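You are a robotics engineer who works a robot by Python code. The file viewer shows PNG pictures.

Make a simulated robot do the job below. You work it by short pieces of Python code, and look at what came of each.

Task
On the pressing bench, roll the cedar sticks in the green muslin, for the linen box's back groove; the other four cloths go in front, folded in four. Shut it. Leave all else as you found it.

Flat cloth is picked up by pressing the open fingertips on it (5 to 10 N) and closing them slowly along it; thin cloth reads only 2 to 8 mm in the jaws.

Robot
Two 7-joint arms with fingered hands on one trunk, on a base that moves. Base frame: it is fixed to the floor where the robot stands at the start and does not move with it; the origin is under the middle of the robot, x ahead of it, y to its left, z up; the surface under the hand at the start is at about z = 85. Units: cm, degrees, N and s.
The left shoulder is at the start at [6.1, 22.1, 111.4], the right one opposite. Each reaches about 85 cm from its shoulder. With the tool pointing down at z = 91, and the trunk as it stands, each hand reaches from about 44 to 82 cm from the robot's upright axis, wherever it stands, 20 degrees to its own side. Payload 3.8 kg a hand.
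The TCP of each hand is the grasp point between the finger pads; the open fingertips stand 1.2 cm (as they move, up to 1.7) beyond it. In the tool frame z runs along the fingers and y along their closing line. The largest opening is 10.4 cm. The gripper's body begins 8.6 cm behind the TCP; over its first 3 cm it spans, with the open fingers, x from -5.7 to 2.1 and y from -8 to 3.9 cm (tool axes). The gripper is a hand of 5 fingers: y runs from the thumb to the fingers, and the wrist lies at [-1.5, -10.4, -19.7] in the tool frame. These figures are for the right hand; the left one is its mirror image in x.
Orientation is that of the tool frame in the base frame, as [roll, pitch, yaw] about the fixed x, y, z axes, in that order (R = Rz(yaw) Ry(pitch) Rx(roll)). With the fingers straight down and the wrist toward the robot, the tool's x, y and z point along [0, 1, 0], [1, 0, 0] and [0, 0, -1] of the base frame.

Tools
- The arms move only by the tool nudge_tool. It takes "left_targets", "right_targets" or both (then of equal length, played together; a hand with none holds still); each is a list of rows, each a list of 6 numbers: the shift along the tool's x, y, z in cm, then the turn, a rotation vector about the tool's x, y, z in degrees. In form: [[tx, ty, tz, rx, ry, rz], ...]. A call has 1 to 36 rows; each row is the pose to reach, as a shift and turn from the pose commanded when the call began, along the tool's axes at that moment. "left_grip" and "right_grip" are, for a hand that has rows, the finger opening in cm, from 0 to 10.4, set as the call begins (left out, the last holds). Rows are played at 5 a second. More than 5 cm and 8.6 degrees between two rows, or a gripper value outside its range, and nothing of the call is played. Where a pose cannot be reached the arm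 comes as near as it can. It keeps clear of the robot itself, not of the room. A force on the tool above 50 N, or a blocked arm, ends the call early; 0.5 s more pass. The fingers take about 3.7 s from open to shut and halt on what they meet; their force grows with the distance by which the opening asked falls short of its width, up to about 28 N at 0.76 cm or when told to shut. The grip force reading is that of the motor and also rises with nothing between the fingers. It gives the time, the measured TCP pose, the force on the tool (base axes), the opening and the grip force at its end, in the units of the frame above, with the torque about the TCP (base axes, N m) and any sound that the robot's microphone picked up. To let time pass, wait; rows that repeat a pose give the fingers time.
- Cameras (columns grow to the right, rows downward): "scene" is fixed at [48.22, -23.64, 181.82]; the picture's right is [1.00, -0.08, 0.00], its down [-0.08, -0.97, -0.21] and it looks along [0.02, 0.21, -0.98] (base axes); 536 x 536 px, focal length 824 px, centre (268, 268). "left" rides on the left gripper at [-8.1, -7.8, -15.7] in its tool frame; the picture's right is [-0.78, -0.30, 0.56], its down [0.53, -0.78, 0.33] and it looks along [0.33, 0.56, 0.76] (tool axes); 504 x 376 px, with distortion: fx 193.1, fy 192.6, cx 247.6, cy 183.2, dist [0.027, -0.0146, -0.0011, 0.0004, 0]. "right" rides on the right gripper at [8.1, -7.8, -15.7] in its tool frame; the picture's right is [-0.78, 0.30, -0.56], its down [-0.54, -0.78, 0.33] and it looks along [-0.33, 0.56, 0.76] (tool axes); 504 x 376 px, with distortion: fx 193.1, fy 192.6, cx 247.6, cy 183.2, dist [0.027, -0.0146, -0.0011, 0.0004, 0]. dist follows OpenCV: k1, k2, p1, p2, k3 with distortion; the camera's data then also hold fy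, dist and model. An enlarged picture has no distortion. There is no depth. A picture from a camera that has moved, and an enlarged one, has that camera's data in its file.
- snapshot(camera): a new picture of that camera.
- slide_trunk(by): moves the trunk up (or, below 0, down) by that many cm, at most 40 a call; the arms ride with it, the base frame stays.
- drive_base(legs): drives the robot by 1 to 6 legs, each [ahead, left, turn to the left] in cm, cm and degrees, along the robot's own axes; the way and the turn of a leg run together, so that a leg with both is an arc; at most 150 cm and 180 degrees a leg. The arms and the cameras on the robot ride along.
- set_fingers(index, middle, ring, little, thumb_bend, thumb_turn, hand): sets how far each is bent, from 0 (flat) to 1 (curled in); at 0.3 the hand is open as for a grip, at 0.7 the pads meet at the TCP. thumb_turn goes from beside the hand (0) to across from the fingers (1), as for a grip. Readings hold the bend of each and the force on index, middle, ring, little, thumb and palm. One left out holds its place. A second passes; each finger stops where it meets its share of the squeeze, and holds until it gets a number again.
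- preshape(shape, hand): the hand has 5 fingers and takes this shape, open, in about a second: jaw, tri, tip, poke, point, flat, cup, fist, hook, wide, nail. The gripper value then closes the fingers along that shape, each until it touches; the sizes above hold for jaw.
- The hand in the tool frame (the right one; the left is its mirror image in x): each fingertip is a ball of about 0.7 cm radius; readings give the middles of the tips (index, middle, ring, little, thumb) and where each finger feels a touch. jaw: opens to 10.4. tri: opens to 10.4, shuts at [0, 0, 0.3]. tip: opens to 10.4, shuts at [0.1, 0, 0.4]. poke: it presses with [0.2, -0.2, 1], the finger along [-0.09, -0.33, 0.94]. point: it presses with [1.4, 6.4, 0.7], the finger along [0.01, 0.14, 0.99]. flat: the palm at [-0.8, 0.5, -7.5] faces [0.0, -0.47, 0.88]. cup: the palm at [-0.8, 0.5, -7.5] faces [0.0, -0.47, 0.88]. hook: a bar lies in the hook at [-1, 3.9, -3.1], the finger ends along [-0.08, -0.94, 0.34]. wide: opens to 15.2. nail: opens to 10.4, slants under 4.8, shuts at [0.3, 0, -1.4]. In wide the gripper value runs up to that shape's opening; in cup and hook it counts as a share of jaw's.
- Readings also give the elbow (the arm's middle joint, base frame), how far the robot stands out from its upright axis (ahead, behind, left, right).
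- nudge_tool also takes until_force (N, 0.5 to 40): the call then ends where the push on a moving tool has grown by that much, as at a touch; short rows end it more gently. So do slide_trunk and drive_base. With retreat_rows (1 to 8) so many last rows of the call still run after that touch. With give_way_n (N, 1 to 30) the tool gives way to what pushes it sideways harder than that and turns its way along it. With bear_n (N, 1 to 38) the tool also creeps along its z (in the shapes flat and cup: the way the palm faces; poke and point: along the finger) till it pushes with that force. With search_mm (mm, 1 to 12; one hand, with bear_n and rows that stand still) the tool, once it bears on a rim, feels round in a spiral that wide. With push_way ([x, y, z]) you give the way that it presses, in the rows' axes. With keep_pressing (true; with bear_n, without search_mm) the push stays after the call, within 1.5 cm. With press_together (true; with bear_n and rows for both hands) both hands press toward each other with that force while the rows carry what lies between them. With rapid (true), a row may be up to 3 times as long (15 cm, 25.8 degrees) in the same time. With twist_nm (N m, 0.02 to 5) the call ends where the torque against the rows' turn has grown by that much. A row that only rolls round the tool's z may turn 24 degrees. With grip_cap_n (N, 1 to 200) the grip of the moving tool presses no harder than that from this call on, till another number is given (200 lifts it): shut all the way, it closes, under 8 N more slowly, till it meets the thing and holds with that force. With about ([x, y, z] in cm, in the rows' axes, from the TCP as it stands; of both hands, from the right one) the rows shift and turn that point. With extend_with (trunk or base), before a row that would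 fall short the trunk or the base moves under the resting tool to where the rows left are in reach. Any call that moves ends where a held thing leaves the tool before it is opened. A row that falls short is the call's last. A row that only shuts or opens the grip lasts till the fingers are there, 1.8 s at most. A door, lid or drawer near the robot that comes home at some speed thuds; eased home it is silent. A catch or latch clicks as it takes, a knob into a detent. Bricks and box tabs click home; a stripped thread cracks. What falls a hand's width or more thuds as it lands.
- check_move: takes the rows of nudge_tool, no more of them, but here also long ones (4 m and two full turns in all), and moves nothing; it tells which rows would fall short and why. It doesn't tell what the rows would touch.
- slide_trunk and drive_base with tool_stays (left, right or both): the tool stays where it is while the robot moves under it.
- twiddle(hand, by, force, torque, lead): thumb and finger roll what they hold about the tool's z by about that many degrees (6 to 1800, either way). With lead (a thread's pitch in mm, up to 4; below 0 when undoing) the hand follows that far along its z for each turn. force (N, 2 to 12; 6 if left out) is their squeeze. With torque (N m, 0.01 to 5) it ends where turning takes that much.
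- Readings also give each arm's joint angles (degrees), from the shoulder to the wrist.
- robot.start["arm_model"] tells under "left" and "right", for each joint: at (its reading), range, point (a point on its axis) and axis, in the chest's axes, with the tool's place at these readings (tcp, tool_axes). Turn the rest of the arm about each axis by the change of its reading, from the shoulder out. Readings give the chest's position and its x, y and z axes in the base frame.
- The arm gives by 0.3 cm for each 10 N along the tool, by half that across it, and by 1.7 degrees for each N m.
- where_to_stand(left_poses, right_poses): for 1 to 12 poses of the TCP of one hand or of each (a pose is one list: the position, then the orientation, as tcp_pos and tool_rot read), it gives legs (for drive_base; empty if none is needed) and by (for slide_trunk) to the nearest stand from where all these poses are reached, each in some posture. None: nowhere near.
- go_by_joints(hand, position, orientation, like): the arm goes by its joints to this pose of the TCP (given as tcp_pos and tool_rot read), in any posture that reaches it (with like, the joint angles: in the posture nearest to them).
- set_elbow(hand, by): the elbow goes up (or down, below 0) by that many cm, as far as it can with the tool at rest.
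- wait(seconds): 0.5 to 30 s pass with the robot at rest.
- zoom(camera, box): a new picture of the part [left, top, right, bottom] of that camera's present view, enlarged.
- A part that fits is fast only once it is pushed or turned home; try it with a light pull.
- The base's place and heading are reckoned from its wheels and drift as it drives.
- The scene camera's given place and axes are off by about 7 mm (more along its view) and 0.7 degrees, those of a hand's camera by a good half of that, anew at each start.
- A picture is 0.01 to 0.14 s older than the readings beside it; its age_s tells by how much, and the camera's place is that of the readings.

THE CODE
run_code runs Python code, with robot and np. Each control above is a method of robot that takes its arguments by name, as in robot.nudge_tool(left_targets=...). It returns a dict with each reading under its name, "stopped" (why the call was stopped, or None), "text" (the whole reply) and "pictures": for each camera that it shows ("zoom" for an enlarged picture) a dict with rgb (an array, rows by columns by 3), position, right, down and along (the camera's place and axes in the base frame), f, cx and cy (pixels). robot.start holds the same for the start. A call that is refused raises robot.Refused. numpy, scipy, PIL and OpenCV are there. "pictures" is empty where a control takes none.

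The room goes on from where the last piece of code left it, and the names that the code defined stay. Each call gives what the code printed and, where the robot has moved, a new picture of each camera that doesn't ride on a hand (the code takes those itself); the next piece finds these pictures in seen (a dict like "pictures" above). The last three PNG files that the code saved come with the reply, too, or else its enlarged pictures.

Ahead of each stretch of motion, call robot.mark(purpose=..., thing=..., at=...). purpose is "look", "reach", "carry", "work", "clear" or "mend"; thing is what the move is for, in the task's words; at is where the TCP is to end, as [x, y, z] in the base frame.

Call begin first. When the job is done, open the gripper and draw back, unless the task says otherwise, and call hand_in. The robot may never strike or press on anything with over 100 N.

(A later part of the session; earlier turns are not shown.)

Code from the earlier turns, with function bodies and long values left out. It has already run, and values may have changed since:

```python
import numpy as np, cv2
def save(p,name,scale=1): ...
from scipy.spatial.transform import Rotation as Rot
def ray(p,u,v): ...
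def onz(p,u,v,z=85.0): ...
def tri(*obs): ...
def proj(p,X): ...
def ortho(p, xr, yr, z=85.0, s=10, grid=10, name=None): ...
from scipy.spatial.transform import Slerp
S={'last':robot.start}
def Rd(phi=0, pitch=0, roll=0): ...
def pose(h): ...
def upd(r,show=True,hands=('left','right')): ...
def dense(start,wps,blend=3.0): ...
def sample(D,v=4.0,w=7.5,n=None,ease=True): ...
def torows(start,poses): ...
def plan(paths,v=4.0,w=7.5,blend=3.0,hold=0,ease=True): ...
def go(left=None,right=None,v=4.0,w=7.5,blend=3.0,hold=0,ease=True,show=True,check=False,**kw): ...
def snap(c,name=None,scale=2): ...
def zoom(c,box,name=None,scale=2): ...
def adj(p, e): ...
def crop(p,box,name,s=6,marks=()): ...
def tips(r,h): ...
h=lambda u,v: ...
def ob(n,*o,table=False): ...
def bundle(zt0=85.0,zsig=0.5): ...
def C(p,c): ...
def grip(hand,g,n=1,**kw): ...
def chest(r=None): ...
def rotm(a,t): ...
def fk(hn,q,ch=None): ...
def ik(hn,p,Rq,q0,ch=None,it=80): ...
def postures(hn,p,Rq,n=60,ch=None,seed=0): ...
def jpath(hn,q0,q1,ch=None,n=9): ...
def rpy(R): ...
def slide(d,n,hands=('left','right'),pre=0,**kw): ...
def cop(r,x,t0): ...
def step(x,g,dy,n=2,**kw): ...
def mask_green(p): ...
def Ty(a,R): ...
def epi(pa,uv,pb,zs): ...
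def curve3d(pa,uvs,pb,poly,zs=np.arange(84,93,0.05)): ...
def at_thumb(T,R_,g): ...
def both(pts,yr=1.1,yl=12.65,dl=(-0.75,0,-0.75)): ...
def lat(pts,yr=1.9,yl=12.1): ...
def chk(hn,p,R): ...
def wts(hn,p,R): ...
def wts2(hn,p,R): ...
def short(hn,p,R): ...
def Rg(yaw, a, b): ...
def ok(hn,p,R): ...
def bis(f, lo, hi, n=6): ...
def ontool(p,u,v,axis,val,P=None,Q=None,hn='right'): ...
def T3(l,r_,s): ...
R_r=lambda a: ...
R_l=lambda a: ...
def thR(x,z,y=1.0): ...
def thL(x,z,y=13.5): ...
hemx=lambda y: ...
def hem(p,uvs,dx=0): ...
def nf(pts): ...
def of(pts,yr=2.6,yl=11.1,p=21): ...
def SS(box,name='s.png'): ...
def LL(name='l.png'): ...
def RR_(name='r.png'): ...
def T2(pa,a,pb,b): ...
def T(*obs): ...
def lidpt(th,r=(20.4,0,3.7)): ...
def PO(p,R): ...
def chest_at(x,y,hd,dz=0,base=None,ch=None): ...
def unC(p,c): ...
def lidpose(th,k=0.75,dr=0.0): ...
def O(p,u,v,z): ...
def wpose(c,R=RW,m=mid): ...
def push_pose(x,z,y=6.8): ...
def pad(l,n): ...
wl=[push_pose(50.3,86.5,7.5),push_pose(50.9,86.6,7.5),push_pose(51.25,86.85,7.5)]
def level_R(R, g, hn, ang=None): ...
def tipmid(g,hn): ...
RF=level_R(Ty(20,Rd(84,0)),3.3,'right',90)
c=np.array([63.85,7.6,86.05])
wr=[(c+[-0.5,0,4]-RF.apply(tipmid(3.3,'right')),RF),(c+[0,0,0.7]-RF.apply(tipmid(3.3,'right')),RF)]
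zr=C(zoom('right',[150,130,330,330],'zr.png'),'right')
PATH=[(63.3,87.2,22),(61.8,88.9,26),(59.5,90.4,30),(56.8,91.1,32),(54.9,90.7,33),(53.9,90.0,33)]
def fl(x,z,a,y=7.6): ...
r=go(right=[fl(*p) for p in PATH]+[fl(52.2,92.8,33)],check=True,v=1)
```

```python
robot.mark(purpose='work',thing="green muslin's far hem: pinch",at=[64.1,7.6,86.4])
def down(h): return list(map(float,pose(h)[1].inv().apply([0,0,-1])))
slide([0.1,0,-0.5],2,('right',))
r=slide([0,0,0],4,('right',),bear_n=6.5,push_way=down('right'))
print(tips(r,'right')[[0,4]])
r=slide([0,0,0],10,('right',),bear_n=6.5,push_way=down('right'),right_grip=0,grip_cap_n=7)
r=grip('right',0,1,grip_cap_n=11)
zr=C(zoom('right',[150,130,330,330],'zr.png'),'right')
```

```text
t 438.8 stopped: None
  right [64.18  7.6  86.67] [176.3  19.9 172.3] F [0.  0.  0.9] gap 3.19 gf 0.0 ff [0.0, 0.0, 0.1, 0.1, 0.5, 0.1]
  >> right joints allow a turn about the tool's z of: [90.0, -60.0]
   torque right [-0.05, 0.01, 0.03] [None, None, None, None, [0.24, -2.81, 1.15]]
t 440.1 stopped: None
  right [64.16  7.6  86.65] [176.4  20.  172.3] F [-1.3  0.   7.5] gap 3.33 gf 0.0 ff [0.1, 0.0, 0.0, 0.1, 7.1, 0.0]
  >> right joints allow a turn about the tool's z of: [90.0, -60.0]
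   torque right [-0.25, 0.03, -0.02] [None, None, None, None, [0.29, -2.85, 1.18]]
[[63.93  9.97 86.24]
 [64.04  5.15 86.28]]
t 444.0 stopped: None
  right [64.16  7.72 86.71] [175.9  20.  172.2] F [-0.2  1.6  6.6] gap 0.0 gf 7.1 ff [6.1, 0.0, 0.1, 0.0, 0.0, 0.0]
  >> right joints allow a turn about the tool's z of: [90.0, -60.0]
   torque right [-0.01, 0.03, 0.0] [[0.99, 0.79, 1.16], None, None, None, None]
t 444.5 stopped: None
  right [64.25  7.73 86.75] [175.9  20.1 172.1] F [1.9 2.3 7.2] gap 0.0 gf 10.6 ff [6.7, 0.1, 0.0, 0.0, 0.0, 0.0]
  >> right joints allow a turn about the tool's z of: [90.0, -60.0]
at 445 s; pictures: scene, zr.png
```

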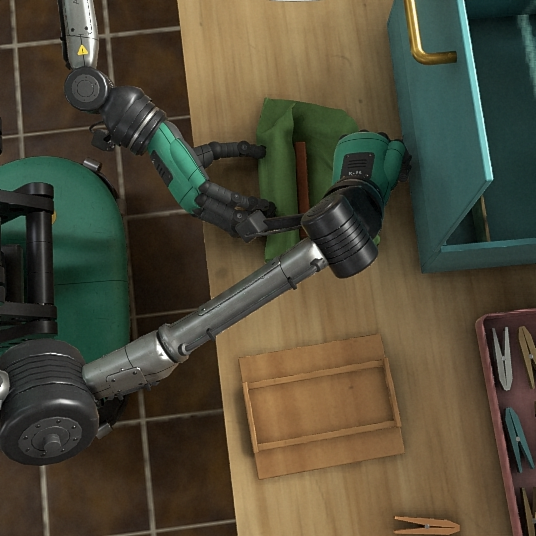

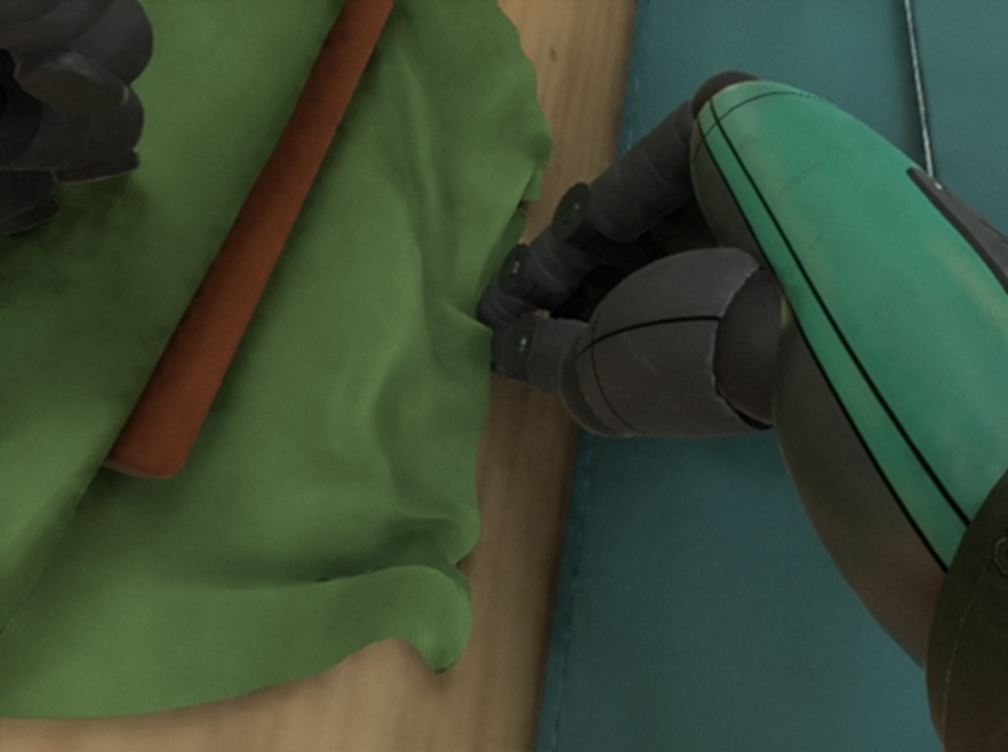

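```python
robot.mark(purpose='work',thing='green muslin: outer turn over the cedar sticks',at=[54,7.6,90.2])
r=go(right=[fl(63.7,87.4,22),fl(62.2,89.0,26)],v=0.6,w=4)
zr=C(zoom('right',[120,130,330,340],'zr.png'),'right'); pm=SS([215,85,415,285])
```

```text
t 446.4 stopped: None
  right [62.23  7.39 88.93] [176.   25.4 172.4] F [0.1 0.2 0.3] gap 0.0 gf 3.2 ff [0.0, 0.0, 0.0, 0.0, 0.1, 0.1]
  >> right joints allow a turn about the tool's z of: [80.0, -140.0]
at 446 s; pictures: scene, zr.png, s.png
```

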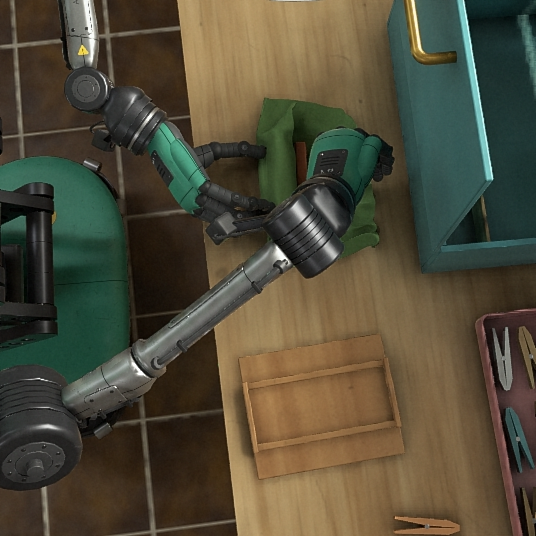

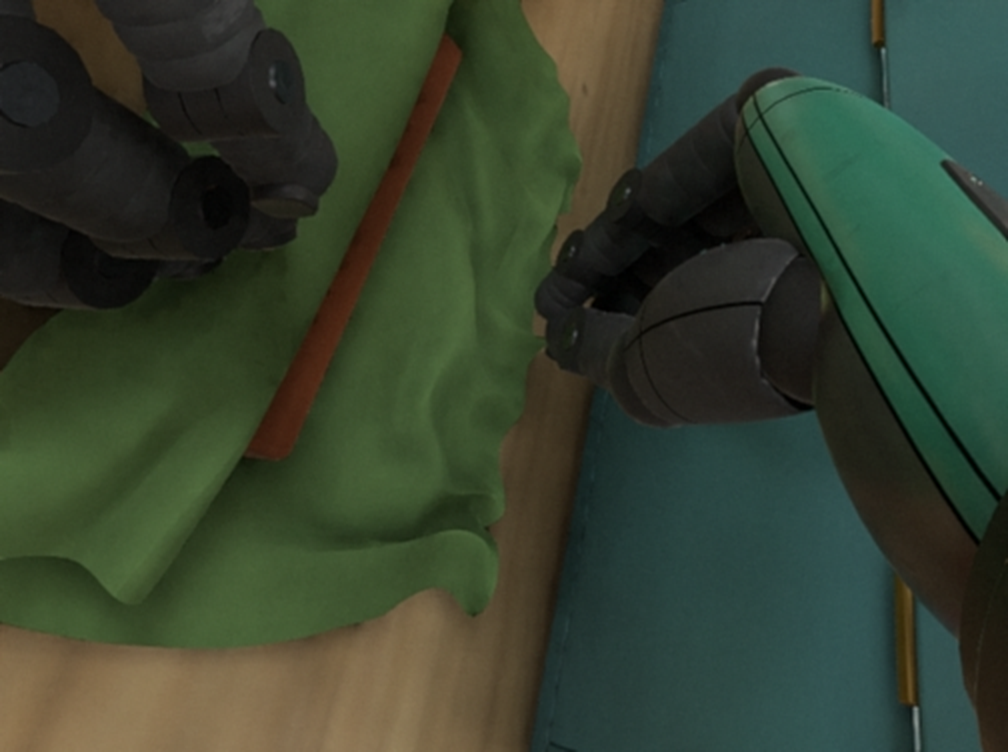

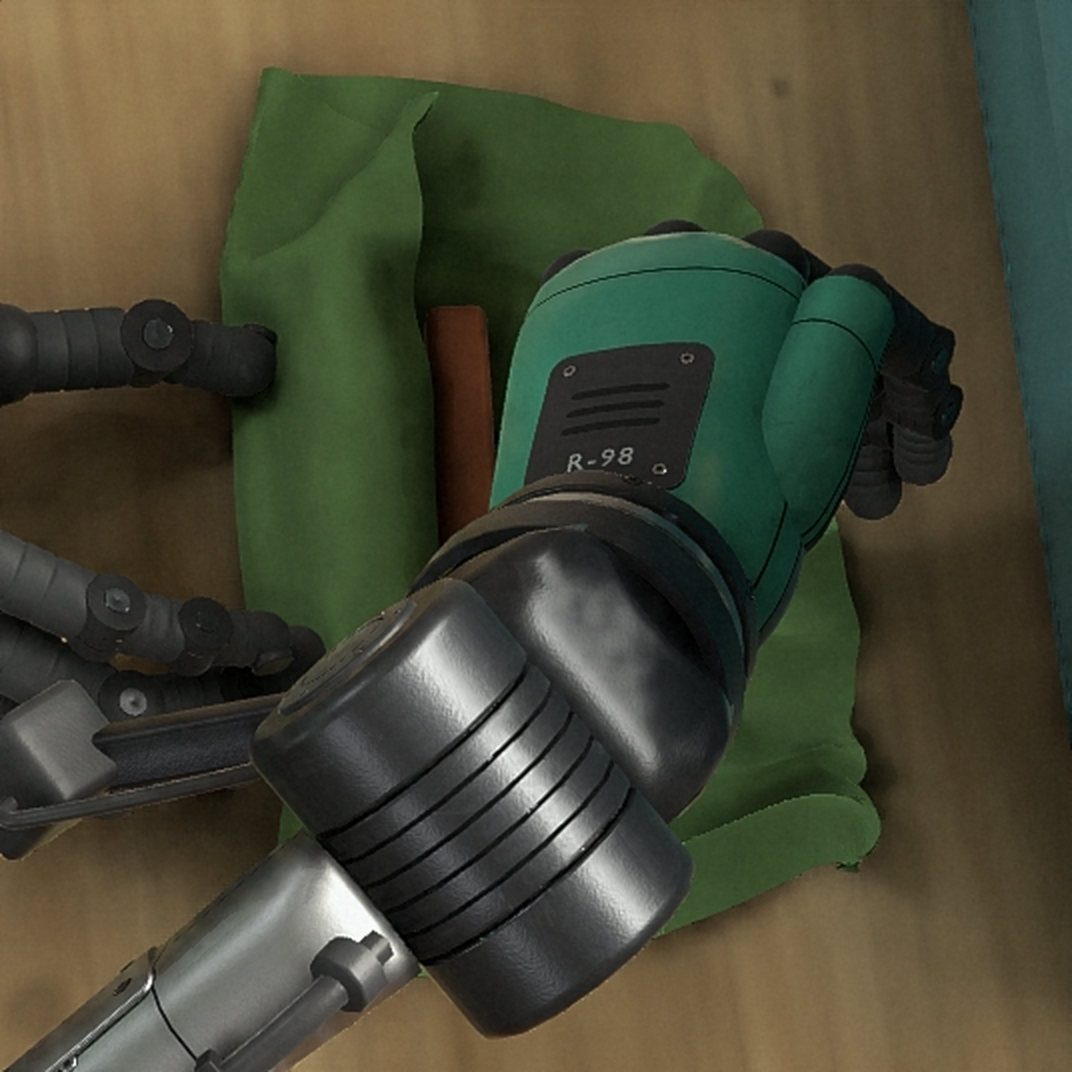

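```python
robot.mark(purpose='mend',thing="green muslin's far hem: pinch again",at=[64.0,7.6,86.5])
r=upd(robot.preshape(shape='tip',hand='right'),True,('right',))
print(np.array(r['right_fingertips']))
r=grip('right',3.6,1,grip_cap_n=200)
print(np.array(r['right_fingertips']))
zr=C(zoom('right',[120,130,330,340],'zr.png'),'right'); pm=SS([215,85,415,285])
```

```text
t 447.3 stopped: None
  right [62.25  7.41 89.01] [175.9  25.4 172.4] F [0.1 0.2 0.4] gap 9.49 gf 0.0 ff [0.0, 0.0, 0.0, 0.0, 0.1, 0.0]
[[ 0.23  5.35  0.42]
 [-0.9  -0.38 -4.6 ]
 [-2.37 -0.9  -5.23]
 [-3.62 -0.86 -5.91]
 [ 0.01 -5.48  0.29]]
t 448.9 stopped: None
  right [62.25  7.4  88.99] [175.9  25.4 172.4] F [0.2 0.4 0.4] gap 3.67 gf 0.1 ff [0.0, 0.0, 0.1, 0.0, 0.0, 0.0]
  >> right joints allow a turn about the tool's z of: [80.0, -140.0]
[[-0.03  2.45  0.34]
 [-0.92 -0.35 -4.71]
 [-2.48 -0.7  -5.51]
 [-3.55 -0.86 -6.19]
 [-0.05 -2.59  0.27]]
at 449 s; pictures: scene, zr.png, s.png
```

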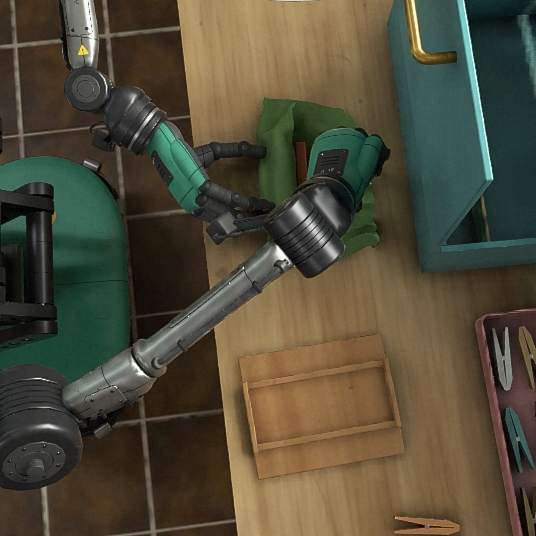

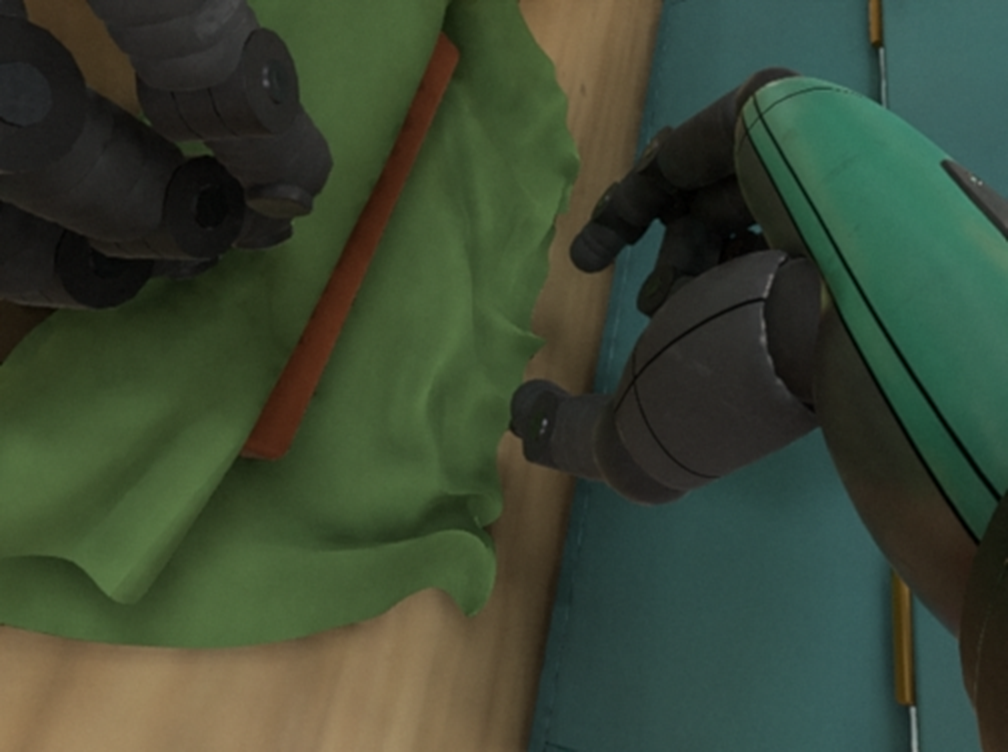

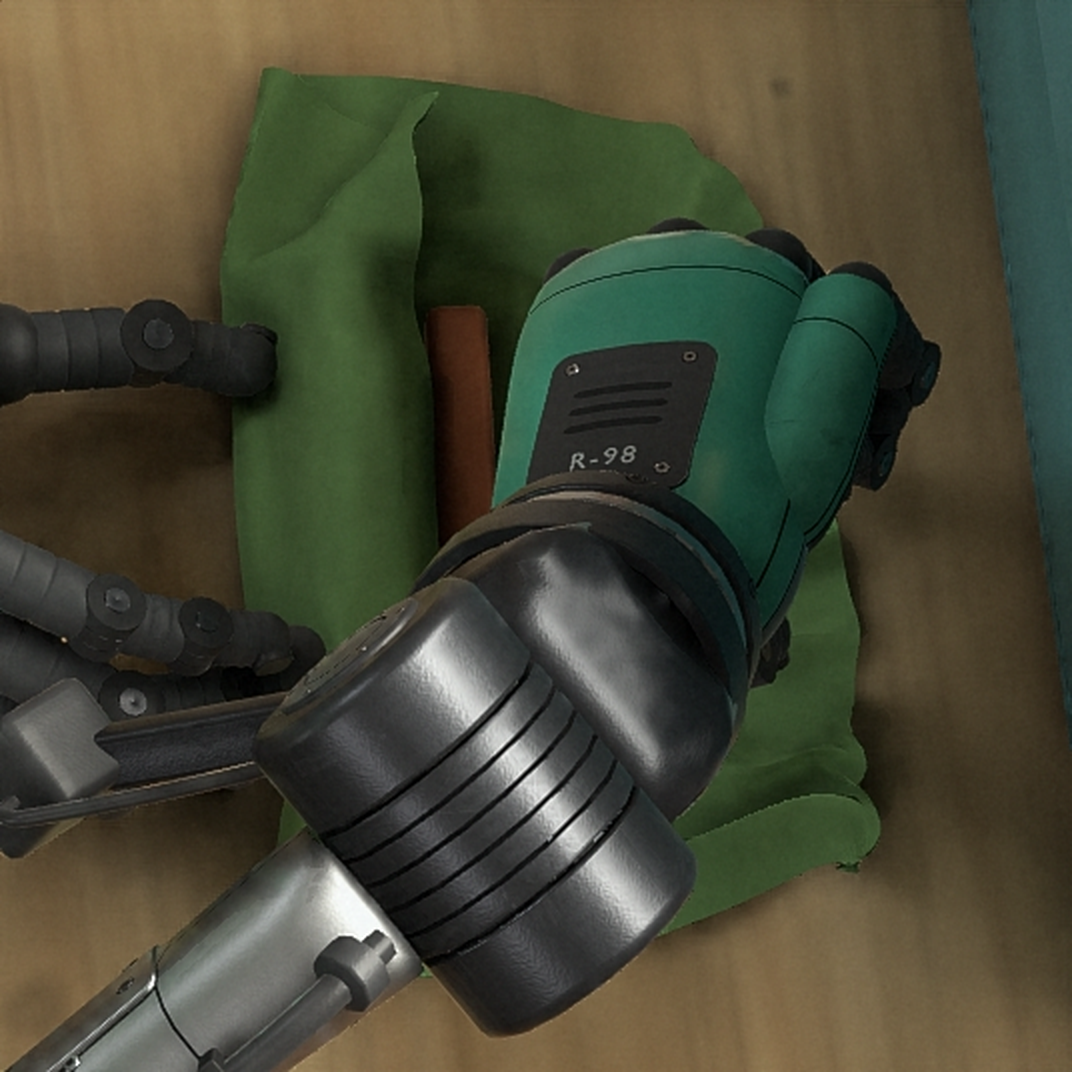

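```python
for uv in ((552,225),(530,310),(522,400),(500,450)): print(O(zr,*uv,85.4),O(zr,*uv,85.7))
RF=Ty(14,Rd(88,0)); tm=np.array([-0.04,-0.07,0.3])
c=np.array([63.85,7.5,86.05])
wr=[(c+[-0.3,0,1.8]-RF.apply(tm),RF),(c+[0,0,0.35]-RF.apply(tm),RF)]
go(right=wr,check=True)
r=go(right=wr,v=0.8,w=4)
r=slide([0,0,0],5,('right',),bear_n=6.5,push_way=down('right'))
print(tips(r,'right')[[0,4]])
zr=C(zoom('right',[150,130,330,330],'zr.png'),'right')
```

```text
[64.91 12.45 85.4 ] [64.54 12.2  85.7 ]
[64.9   9.06 85.4 ] [64.53  8.88 85.7 ]
[65.66  6.2  85.4 ] [65.27  6.08 85.7 ]
[65.18  4.47 85.4 ] [64.8   4.38 85.7 ]
4 rows: every row is in reach
right fingertips at the last pose, as now bent (base frame): [[63.9, 10.0, 86.3], [63.5, 7.2, 91.5], [64.8, 6.8, 92.6], [65.7, 6.7, 93.6], [63.7, 5.0, 86.4]]
t 450.6 stopped: None
  right [63.74  7.59 86.67] [179.4  13.9 177.9] F [0.1 0.3 0.7] gap 3.86 gf 7.9 ff [0.0, 0.0, 0.0, 0.1, 0.0, 0.1]
  >> right joints allow a turn about the tool's z of: [140.0, -40.0]
t 451.4 stopped: stopped in row 2 (right hand): the held thing left the tool; the commanded pose is now the measured one
  right [63.77  7.56 86.66] [179.4  13.9 177.9] F [0.3 0.2 0.4] gap 3.25 gf 0.0 ff [0.0, 0.0, 0.0, 0.1, 0.0, 0.0]
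  >> right joints allow a turn about the tool's z of: [140.0, -40.0]
  >> stopped in row 2 (right hand): the held thing left the tool; the commanded pose is now the measured one
   torque right [-0.06, 0.02, 0.03] None
[[63.9  10.04 86.33]
 [63.76  4.95 86.27]]
at 451 s; pictures: scene, zr.png
```

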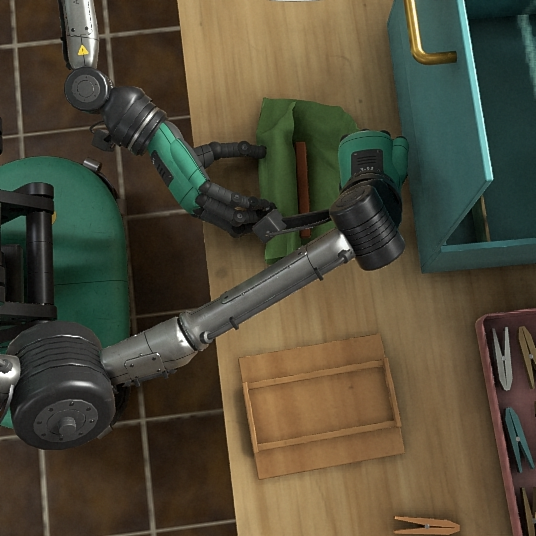

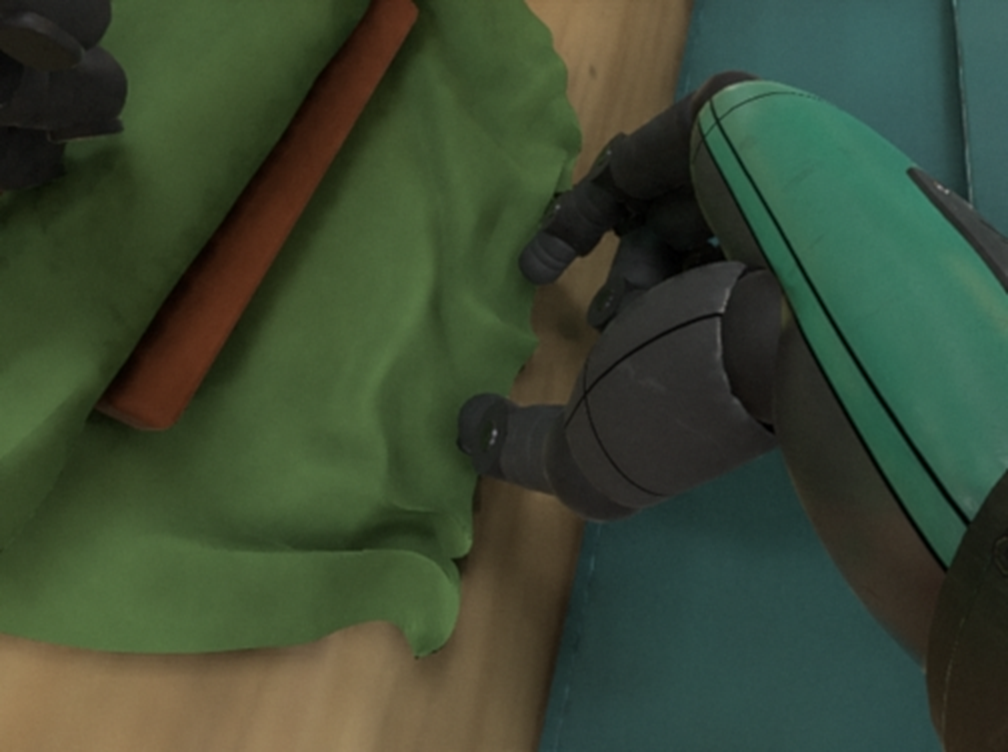

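```python
slide([-0.35,0,0],1,('right',))
r=slide([0,0,0],5,('right',),bear_n=7,push_way=down('right'))
print(tips(r,'right')[[0,4]],r['right_finger forces'])
```

```text
t 451.9 stopped: None
  right [63.38  7.59 86.68] [179.4  14.  177.9] F [0.2 0.3 0.2] gap 3.25 gf 0.1 ff [0.0, 0.0, 0.0, 0.0, 0.1, 0.0]
  >> right joints allow a turn about the tool's z of: [140.0, -40.0]
   torque right [-0.04, 0.01, 0.02] None
t 453.1 stopped: None
  right [63.34  7.65 86.47] [179.3  14.1 177.9] F [-0.4  0.1  7.4] gap 3.75 gf 0.1 ff [3.2, 0.0, 0.0, 0.1, 3.7, 0.0]
  >> right joints allow a turn about the tool's z of: [130.0, -40.0]
   torque right [-0.1, 0.04, 0.07] [[0.33, 2.67, 1.17], None, None, None, [0.35, -2.97, 1.14]]
[[63.47 10.13 86.14]
 [63.39  4.98 86.27]] [3.2, 0.0, 0.0, 0.1, 3.7, 0.0]
at 453 s; pictures: scene
```

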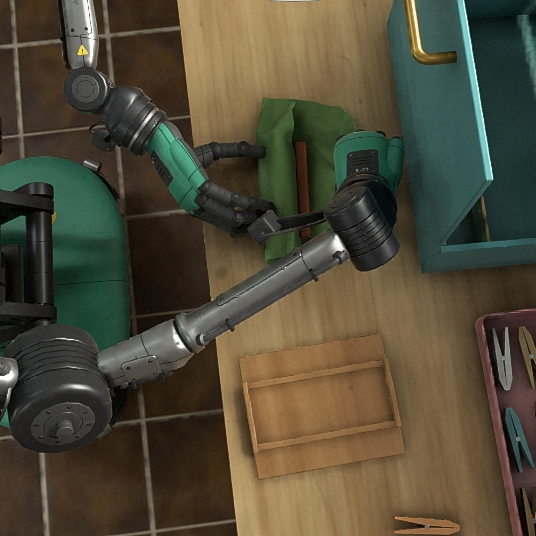

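```python
r=slide([0,0.4,0],10,('right',),bear_n=7,push_way=down('right'),right_grip=0,grip_cap_n=7)
r=grip('right',0,1,grip_cap_n=10)
print(np.array(r['right_fingertips'])[[0,4]])
zr=C(zoom('right',[150,130,330,330],'zr.png'),'right')
```

```text
t 457.1 stopped: None
  right [63.41  7.89 86.53] [179.4  14.1 177.7] F [-0.2 -2.3  7.3] gap 0.0 gf 6.7 ff [2.9, 0.0, 0.1, 0.0, 3.3, 0.1]
  >> right joints allow a turn about the tool's z of: [130.0, -40.0]
   torque right [-0.12, 0.03, 0.02] [[0.59, 0.72, 1.18], None, None, None, [0.29, -1.49, 1.32]]
t 457.5 stopped: None
  right [63.37  7.94 86.54] [179.4  14.1 177.8] F [-1.1 -1.7  6.8] gap 0.0 gf 10.3 ff [0.0, 0.0, 0.0, 0.0, 5.5, 0.0]
  >> right joints allow a turn about the tool's z of: [130.0, -40.0]
[[ 0.23  0.35  0.33]
 [-0.1  -0.98  0.25]]
at 458 s; pictures: scene, zr.png
```

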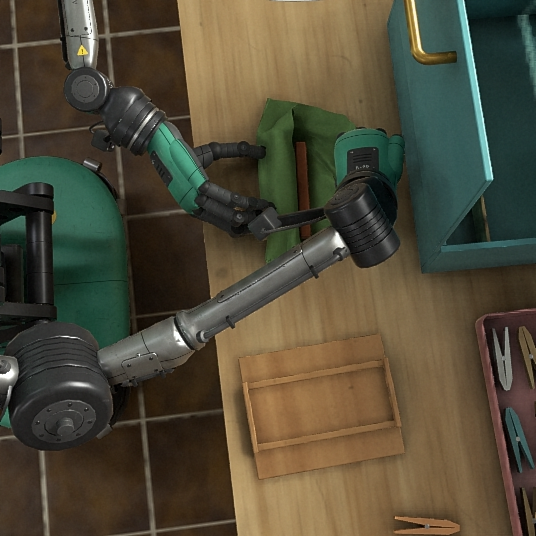

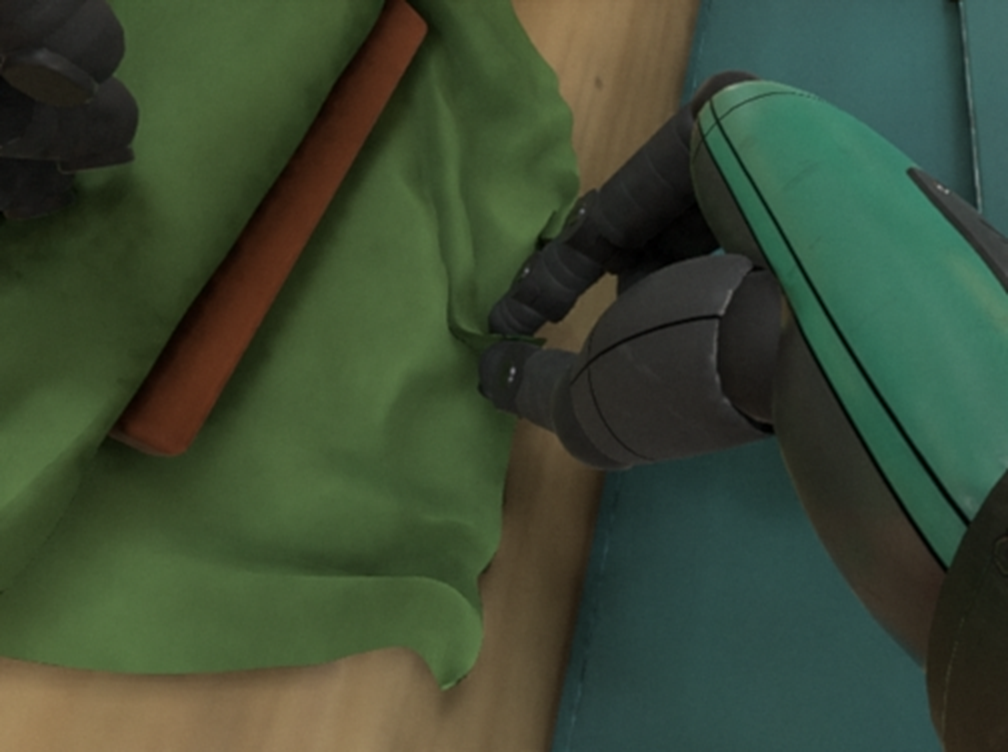

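```python
robot.mark(purpose='work',thing='green muslin: outer turn over the cedar sticks',at=[54.5,7.7,90.1])
def fl(x,z,a,y=7.7): 
    R=Ty(a-14,RF); return (np.array([x,y,z])-R.apply([0,-0.3,0.3]),R)
r=go(right=[fl(63.2,87.4,16),fl(61.8,89.0,22),fl(59.8,90.2,28)],v=0.6,w=4)
zr=C(zoom('right',[120,130,330,340],'zr.png'),'right'); pm=SS([215,85,415,285])
```

```text
t 460.0 stopped: None
  right [59.65  8.01 90.09] [178.9  27.9 177.8] F [0.2 0.4 0.3] gap 0.0 gf 4.1 ff [0.0, 0.1, 0.1, 0.0, 0.0, 0.0]
  >> right joints allow a turn about the tool's z of: [90.0, -150.0]
at 460 s; pictures: scene, zr.png, s.png
```

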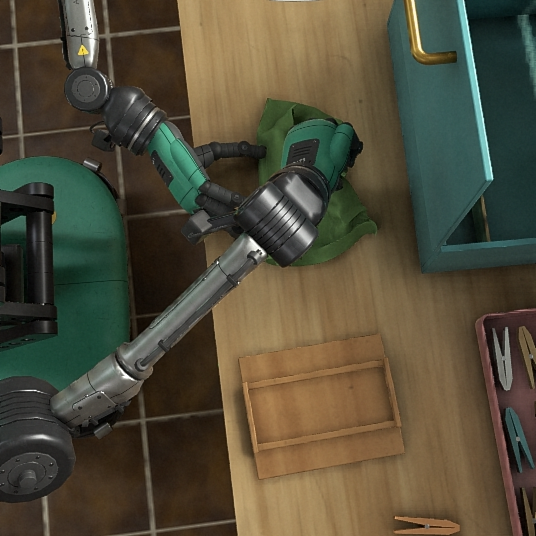

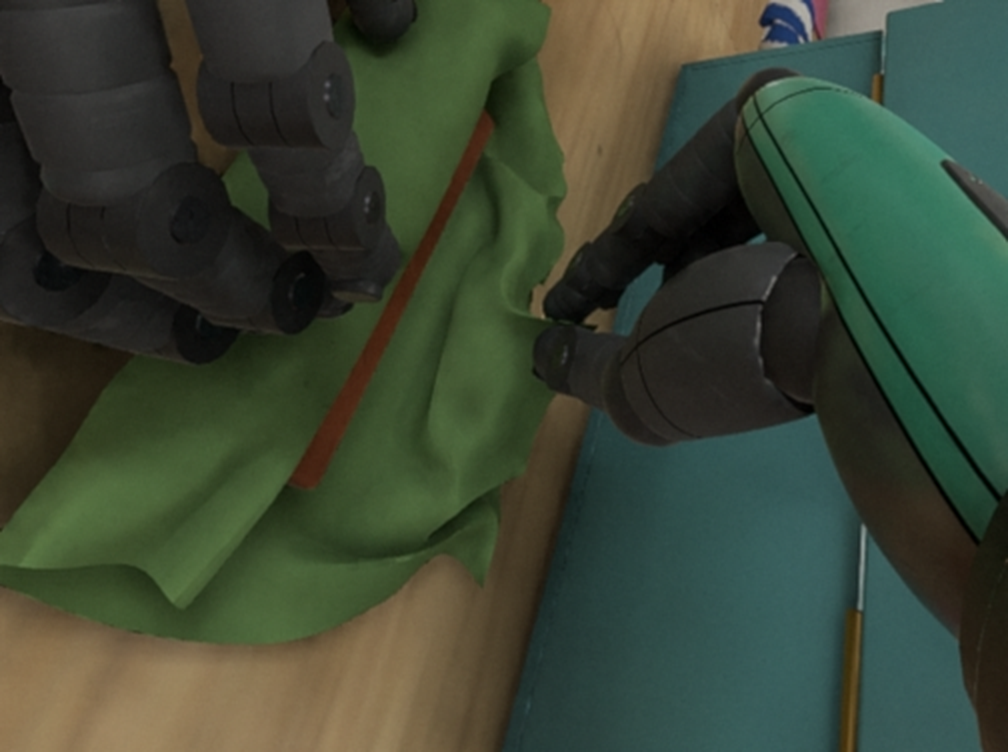

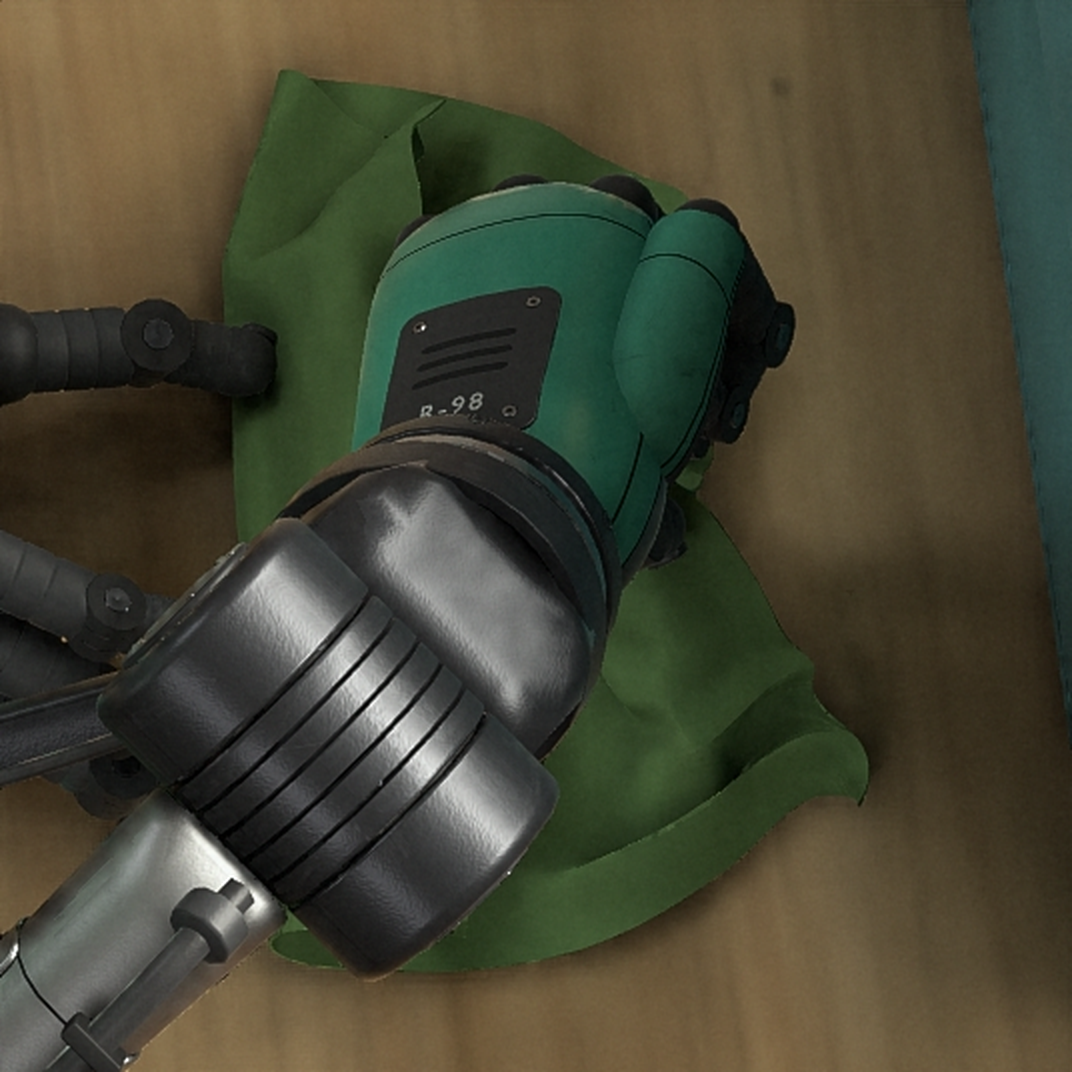

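```python
wr=[fl(57.5,91.2,32),fl(55.6,91.0,35),fl(54.2,90.2,36)]
go(right=wr,check=True)
r=go(right=wr,v=0.6,w=4)
zr=C(zoom('right',[120,130,330,340],'zr.png'),'right'); pm=SS([215,85,415,285])
```

```text
3 rows: every row is in reach
right fingertips at the last pose, as now bent (base frame): [[54.2, 8.5, 90.1], [51.5, 7.7, 95.6], [52.3, 7.5, 97.1], [53.0, 7.2, 98.2], [54.3, 7.0, 90.2]]
t 462.9 stopped: None
  right [54.08  8.01 90.44] [178.6  35.6 177.5] F [0.2 0.3 0.2] gap 0.0 gf 4.7 ff [0.1, 0.0, 0.0, 0.0, 0.0, 0.1]
  >> right joints allow a turn about the tool's z of: [60.0, -210.0]
at 463 s; pictures: scene, zr.png, s.png
```

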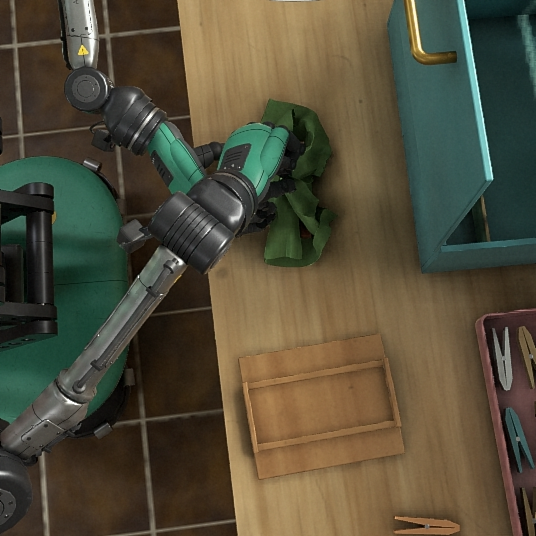

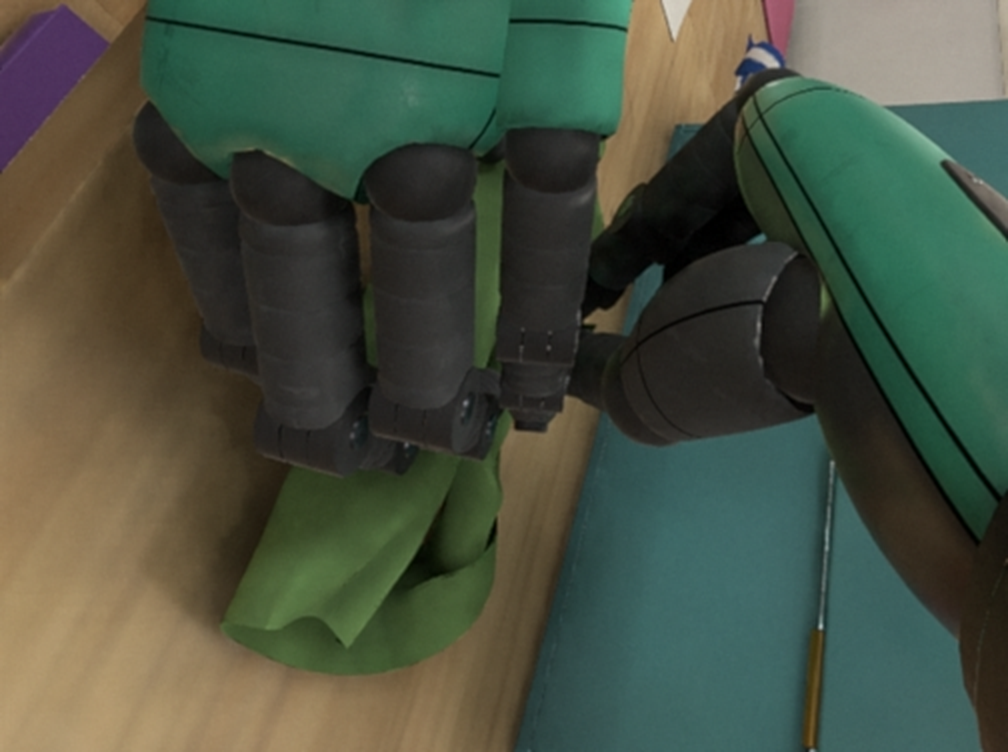

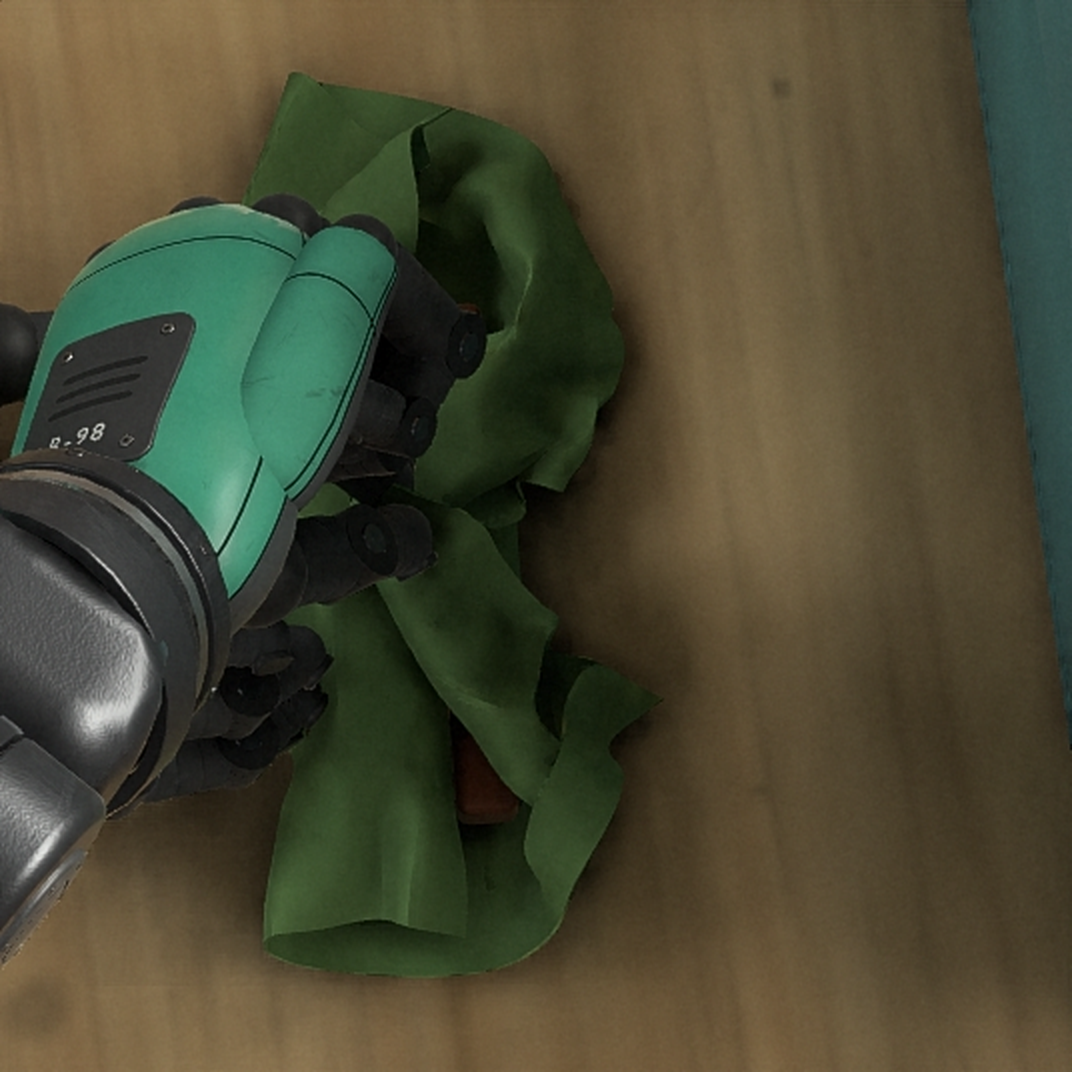

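```python
P,Q=pose('left')
RW1=level_R(Ty(12,Rd(-90,0)),10,'left',-90)
def wip(x,z,lean,y=7.6,g=10.0):
    R=level_R(Ty(lean,Rd(-90,0)),g,'left',-90)
    return (np.array([x,y,z])+np.array([-0.6,0.5,-0.55])-R.apply(tipmid(g,'left')),R)
sl=Slerp([0,1],Rot.concatenate([Q,RW1]))
wl=[(P+[-2.2,0.5,0.3],Q),(P+[-3,12,1.5],Q),([53,27,95],sl(0.55)),([61.0,19,94.5],RW1),wip(62.3,92,12,y=9.5)]
r=go(left=wl,check=True)
for a in ((62.3,86.1,12),(58.3,86.15,0),(57,88.7,-5),(52.8,89.7,0)): print(a,short('left',*wip(*a)))
```

```text
15 rows: every row is in reach
left fingertips at the last pose, as now bent (base frame): [[61.6, 5.9, 91.5], [63.3, 6.1, 91.8], [64.8, 6.6, 92.6], [66.0, 6.6, 94.1], [61.8, 14.2, 91.5]]
(62.3, 86.1, 12) OK
(58.3, 86.15, 0) OK
(57, 88.7, -5) OK
(52.8, 89.7, 0) OK
at 463 s; pictures: scene
```

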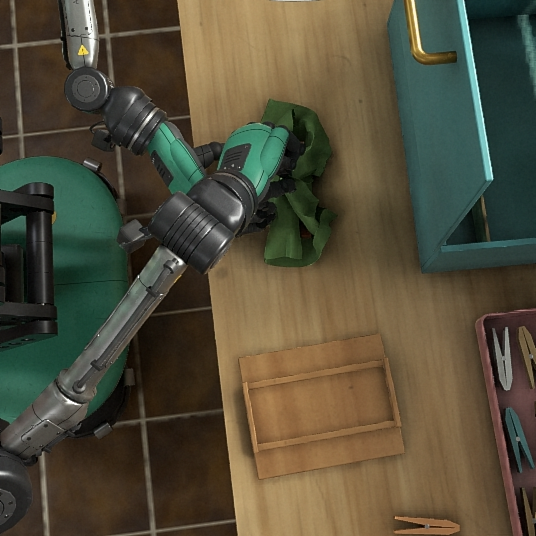

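```python
robot.mark(purpose='reach',thing='green muslin: behind the outer flap',at=[62,8,86])
r=go(left=wl[:4],v=2.2,w=7,left_grip=10.0,grip_cap_n=200)
print(r['left_elbow'])
pL=LL(); zr=C(zoom('right',[120,130,330,340],'zr.png'),'right'); pm=SS([215,85,415,285])
```

```text
t 467.4 stopped: None
  left [61.03 18.96 94.55] [178.8 -12.1   2.9] F [-0.2 -0.3  0. ] gap 9.77 gf 0.0 ff [0.0, 0.0, 0.1, 0.0, 0.0, 0.0]
  >> left joints allow a turn about the tool's z of: [70.0, -30.0]
[31.49, 47.69, 122.1]
at 467 s; pictures: scene, l.png, zr.png, s.png
```

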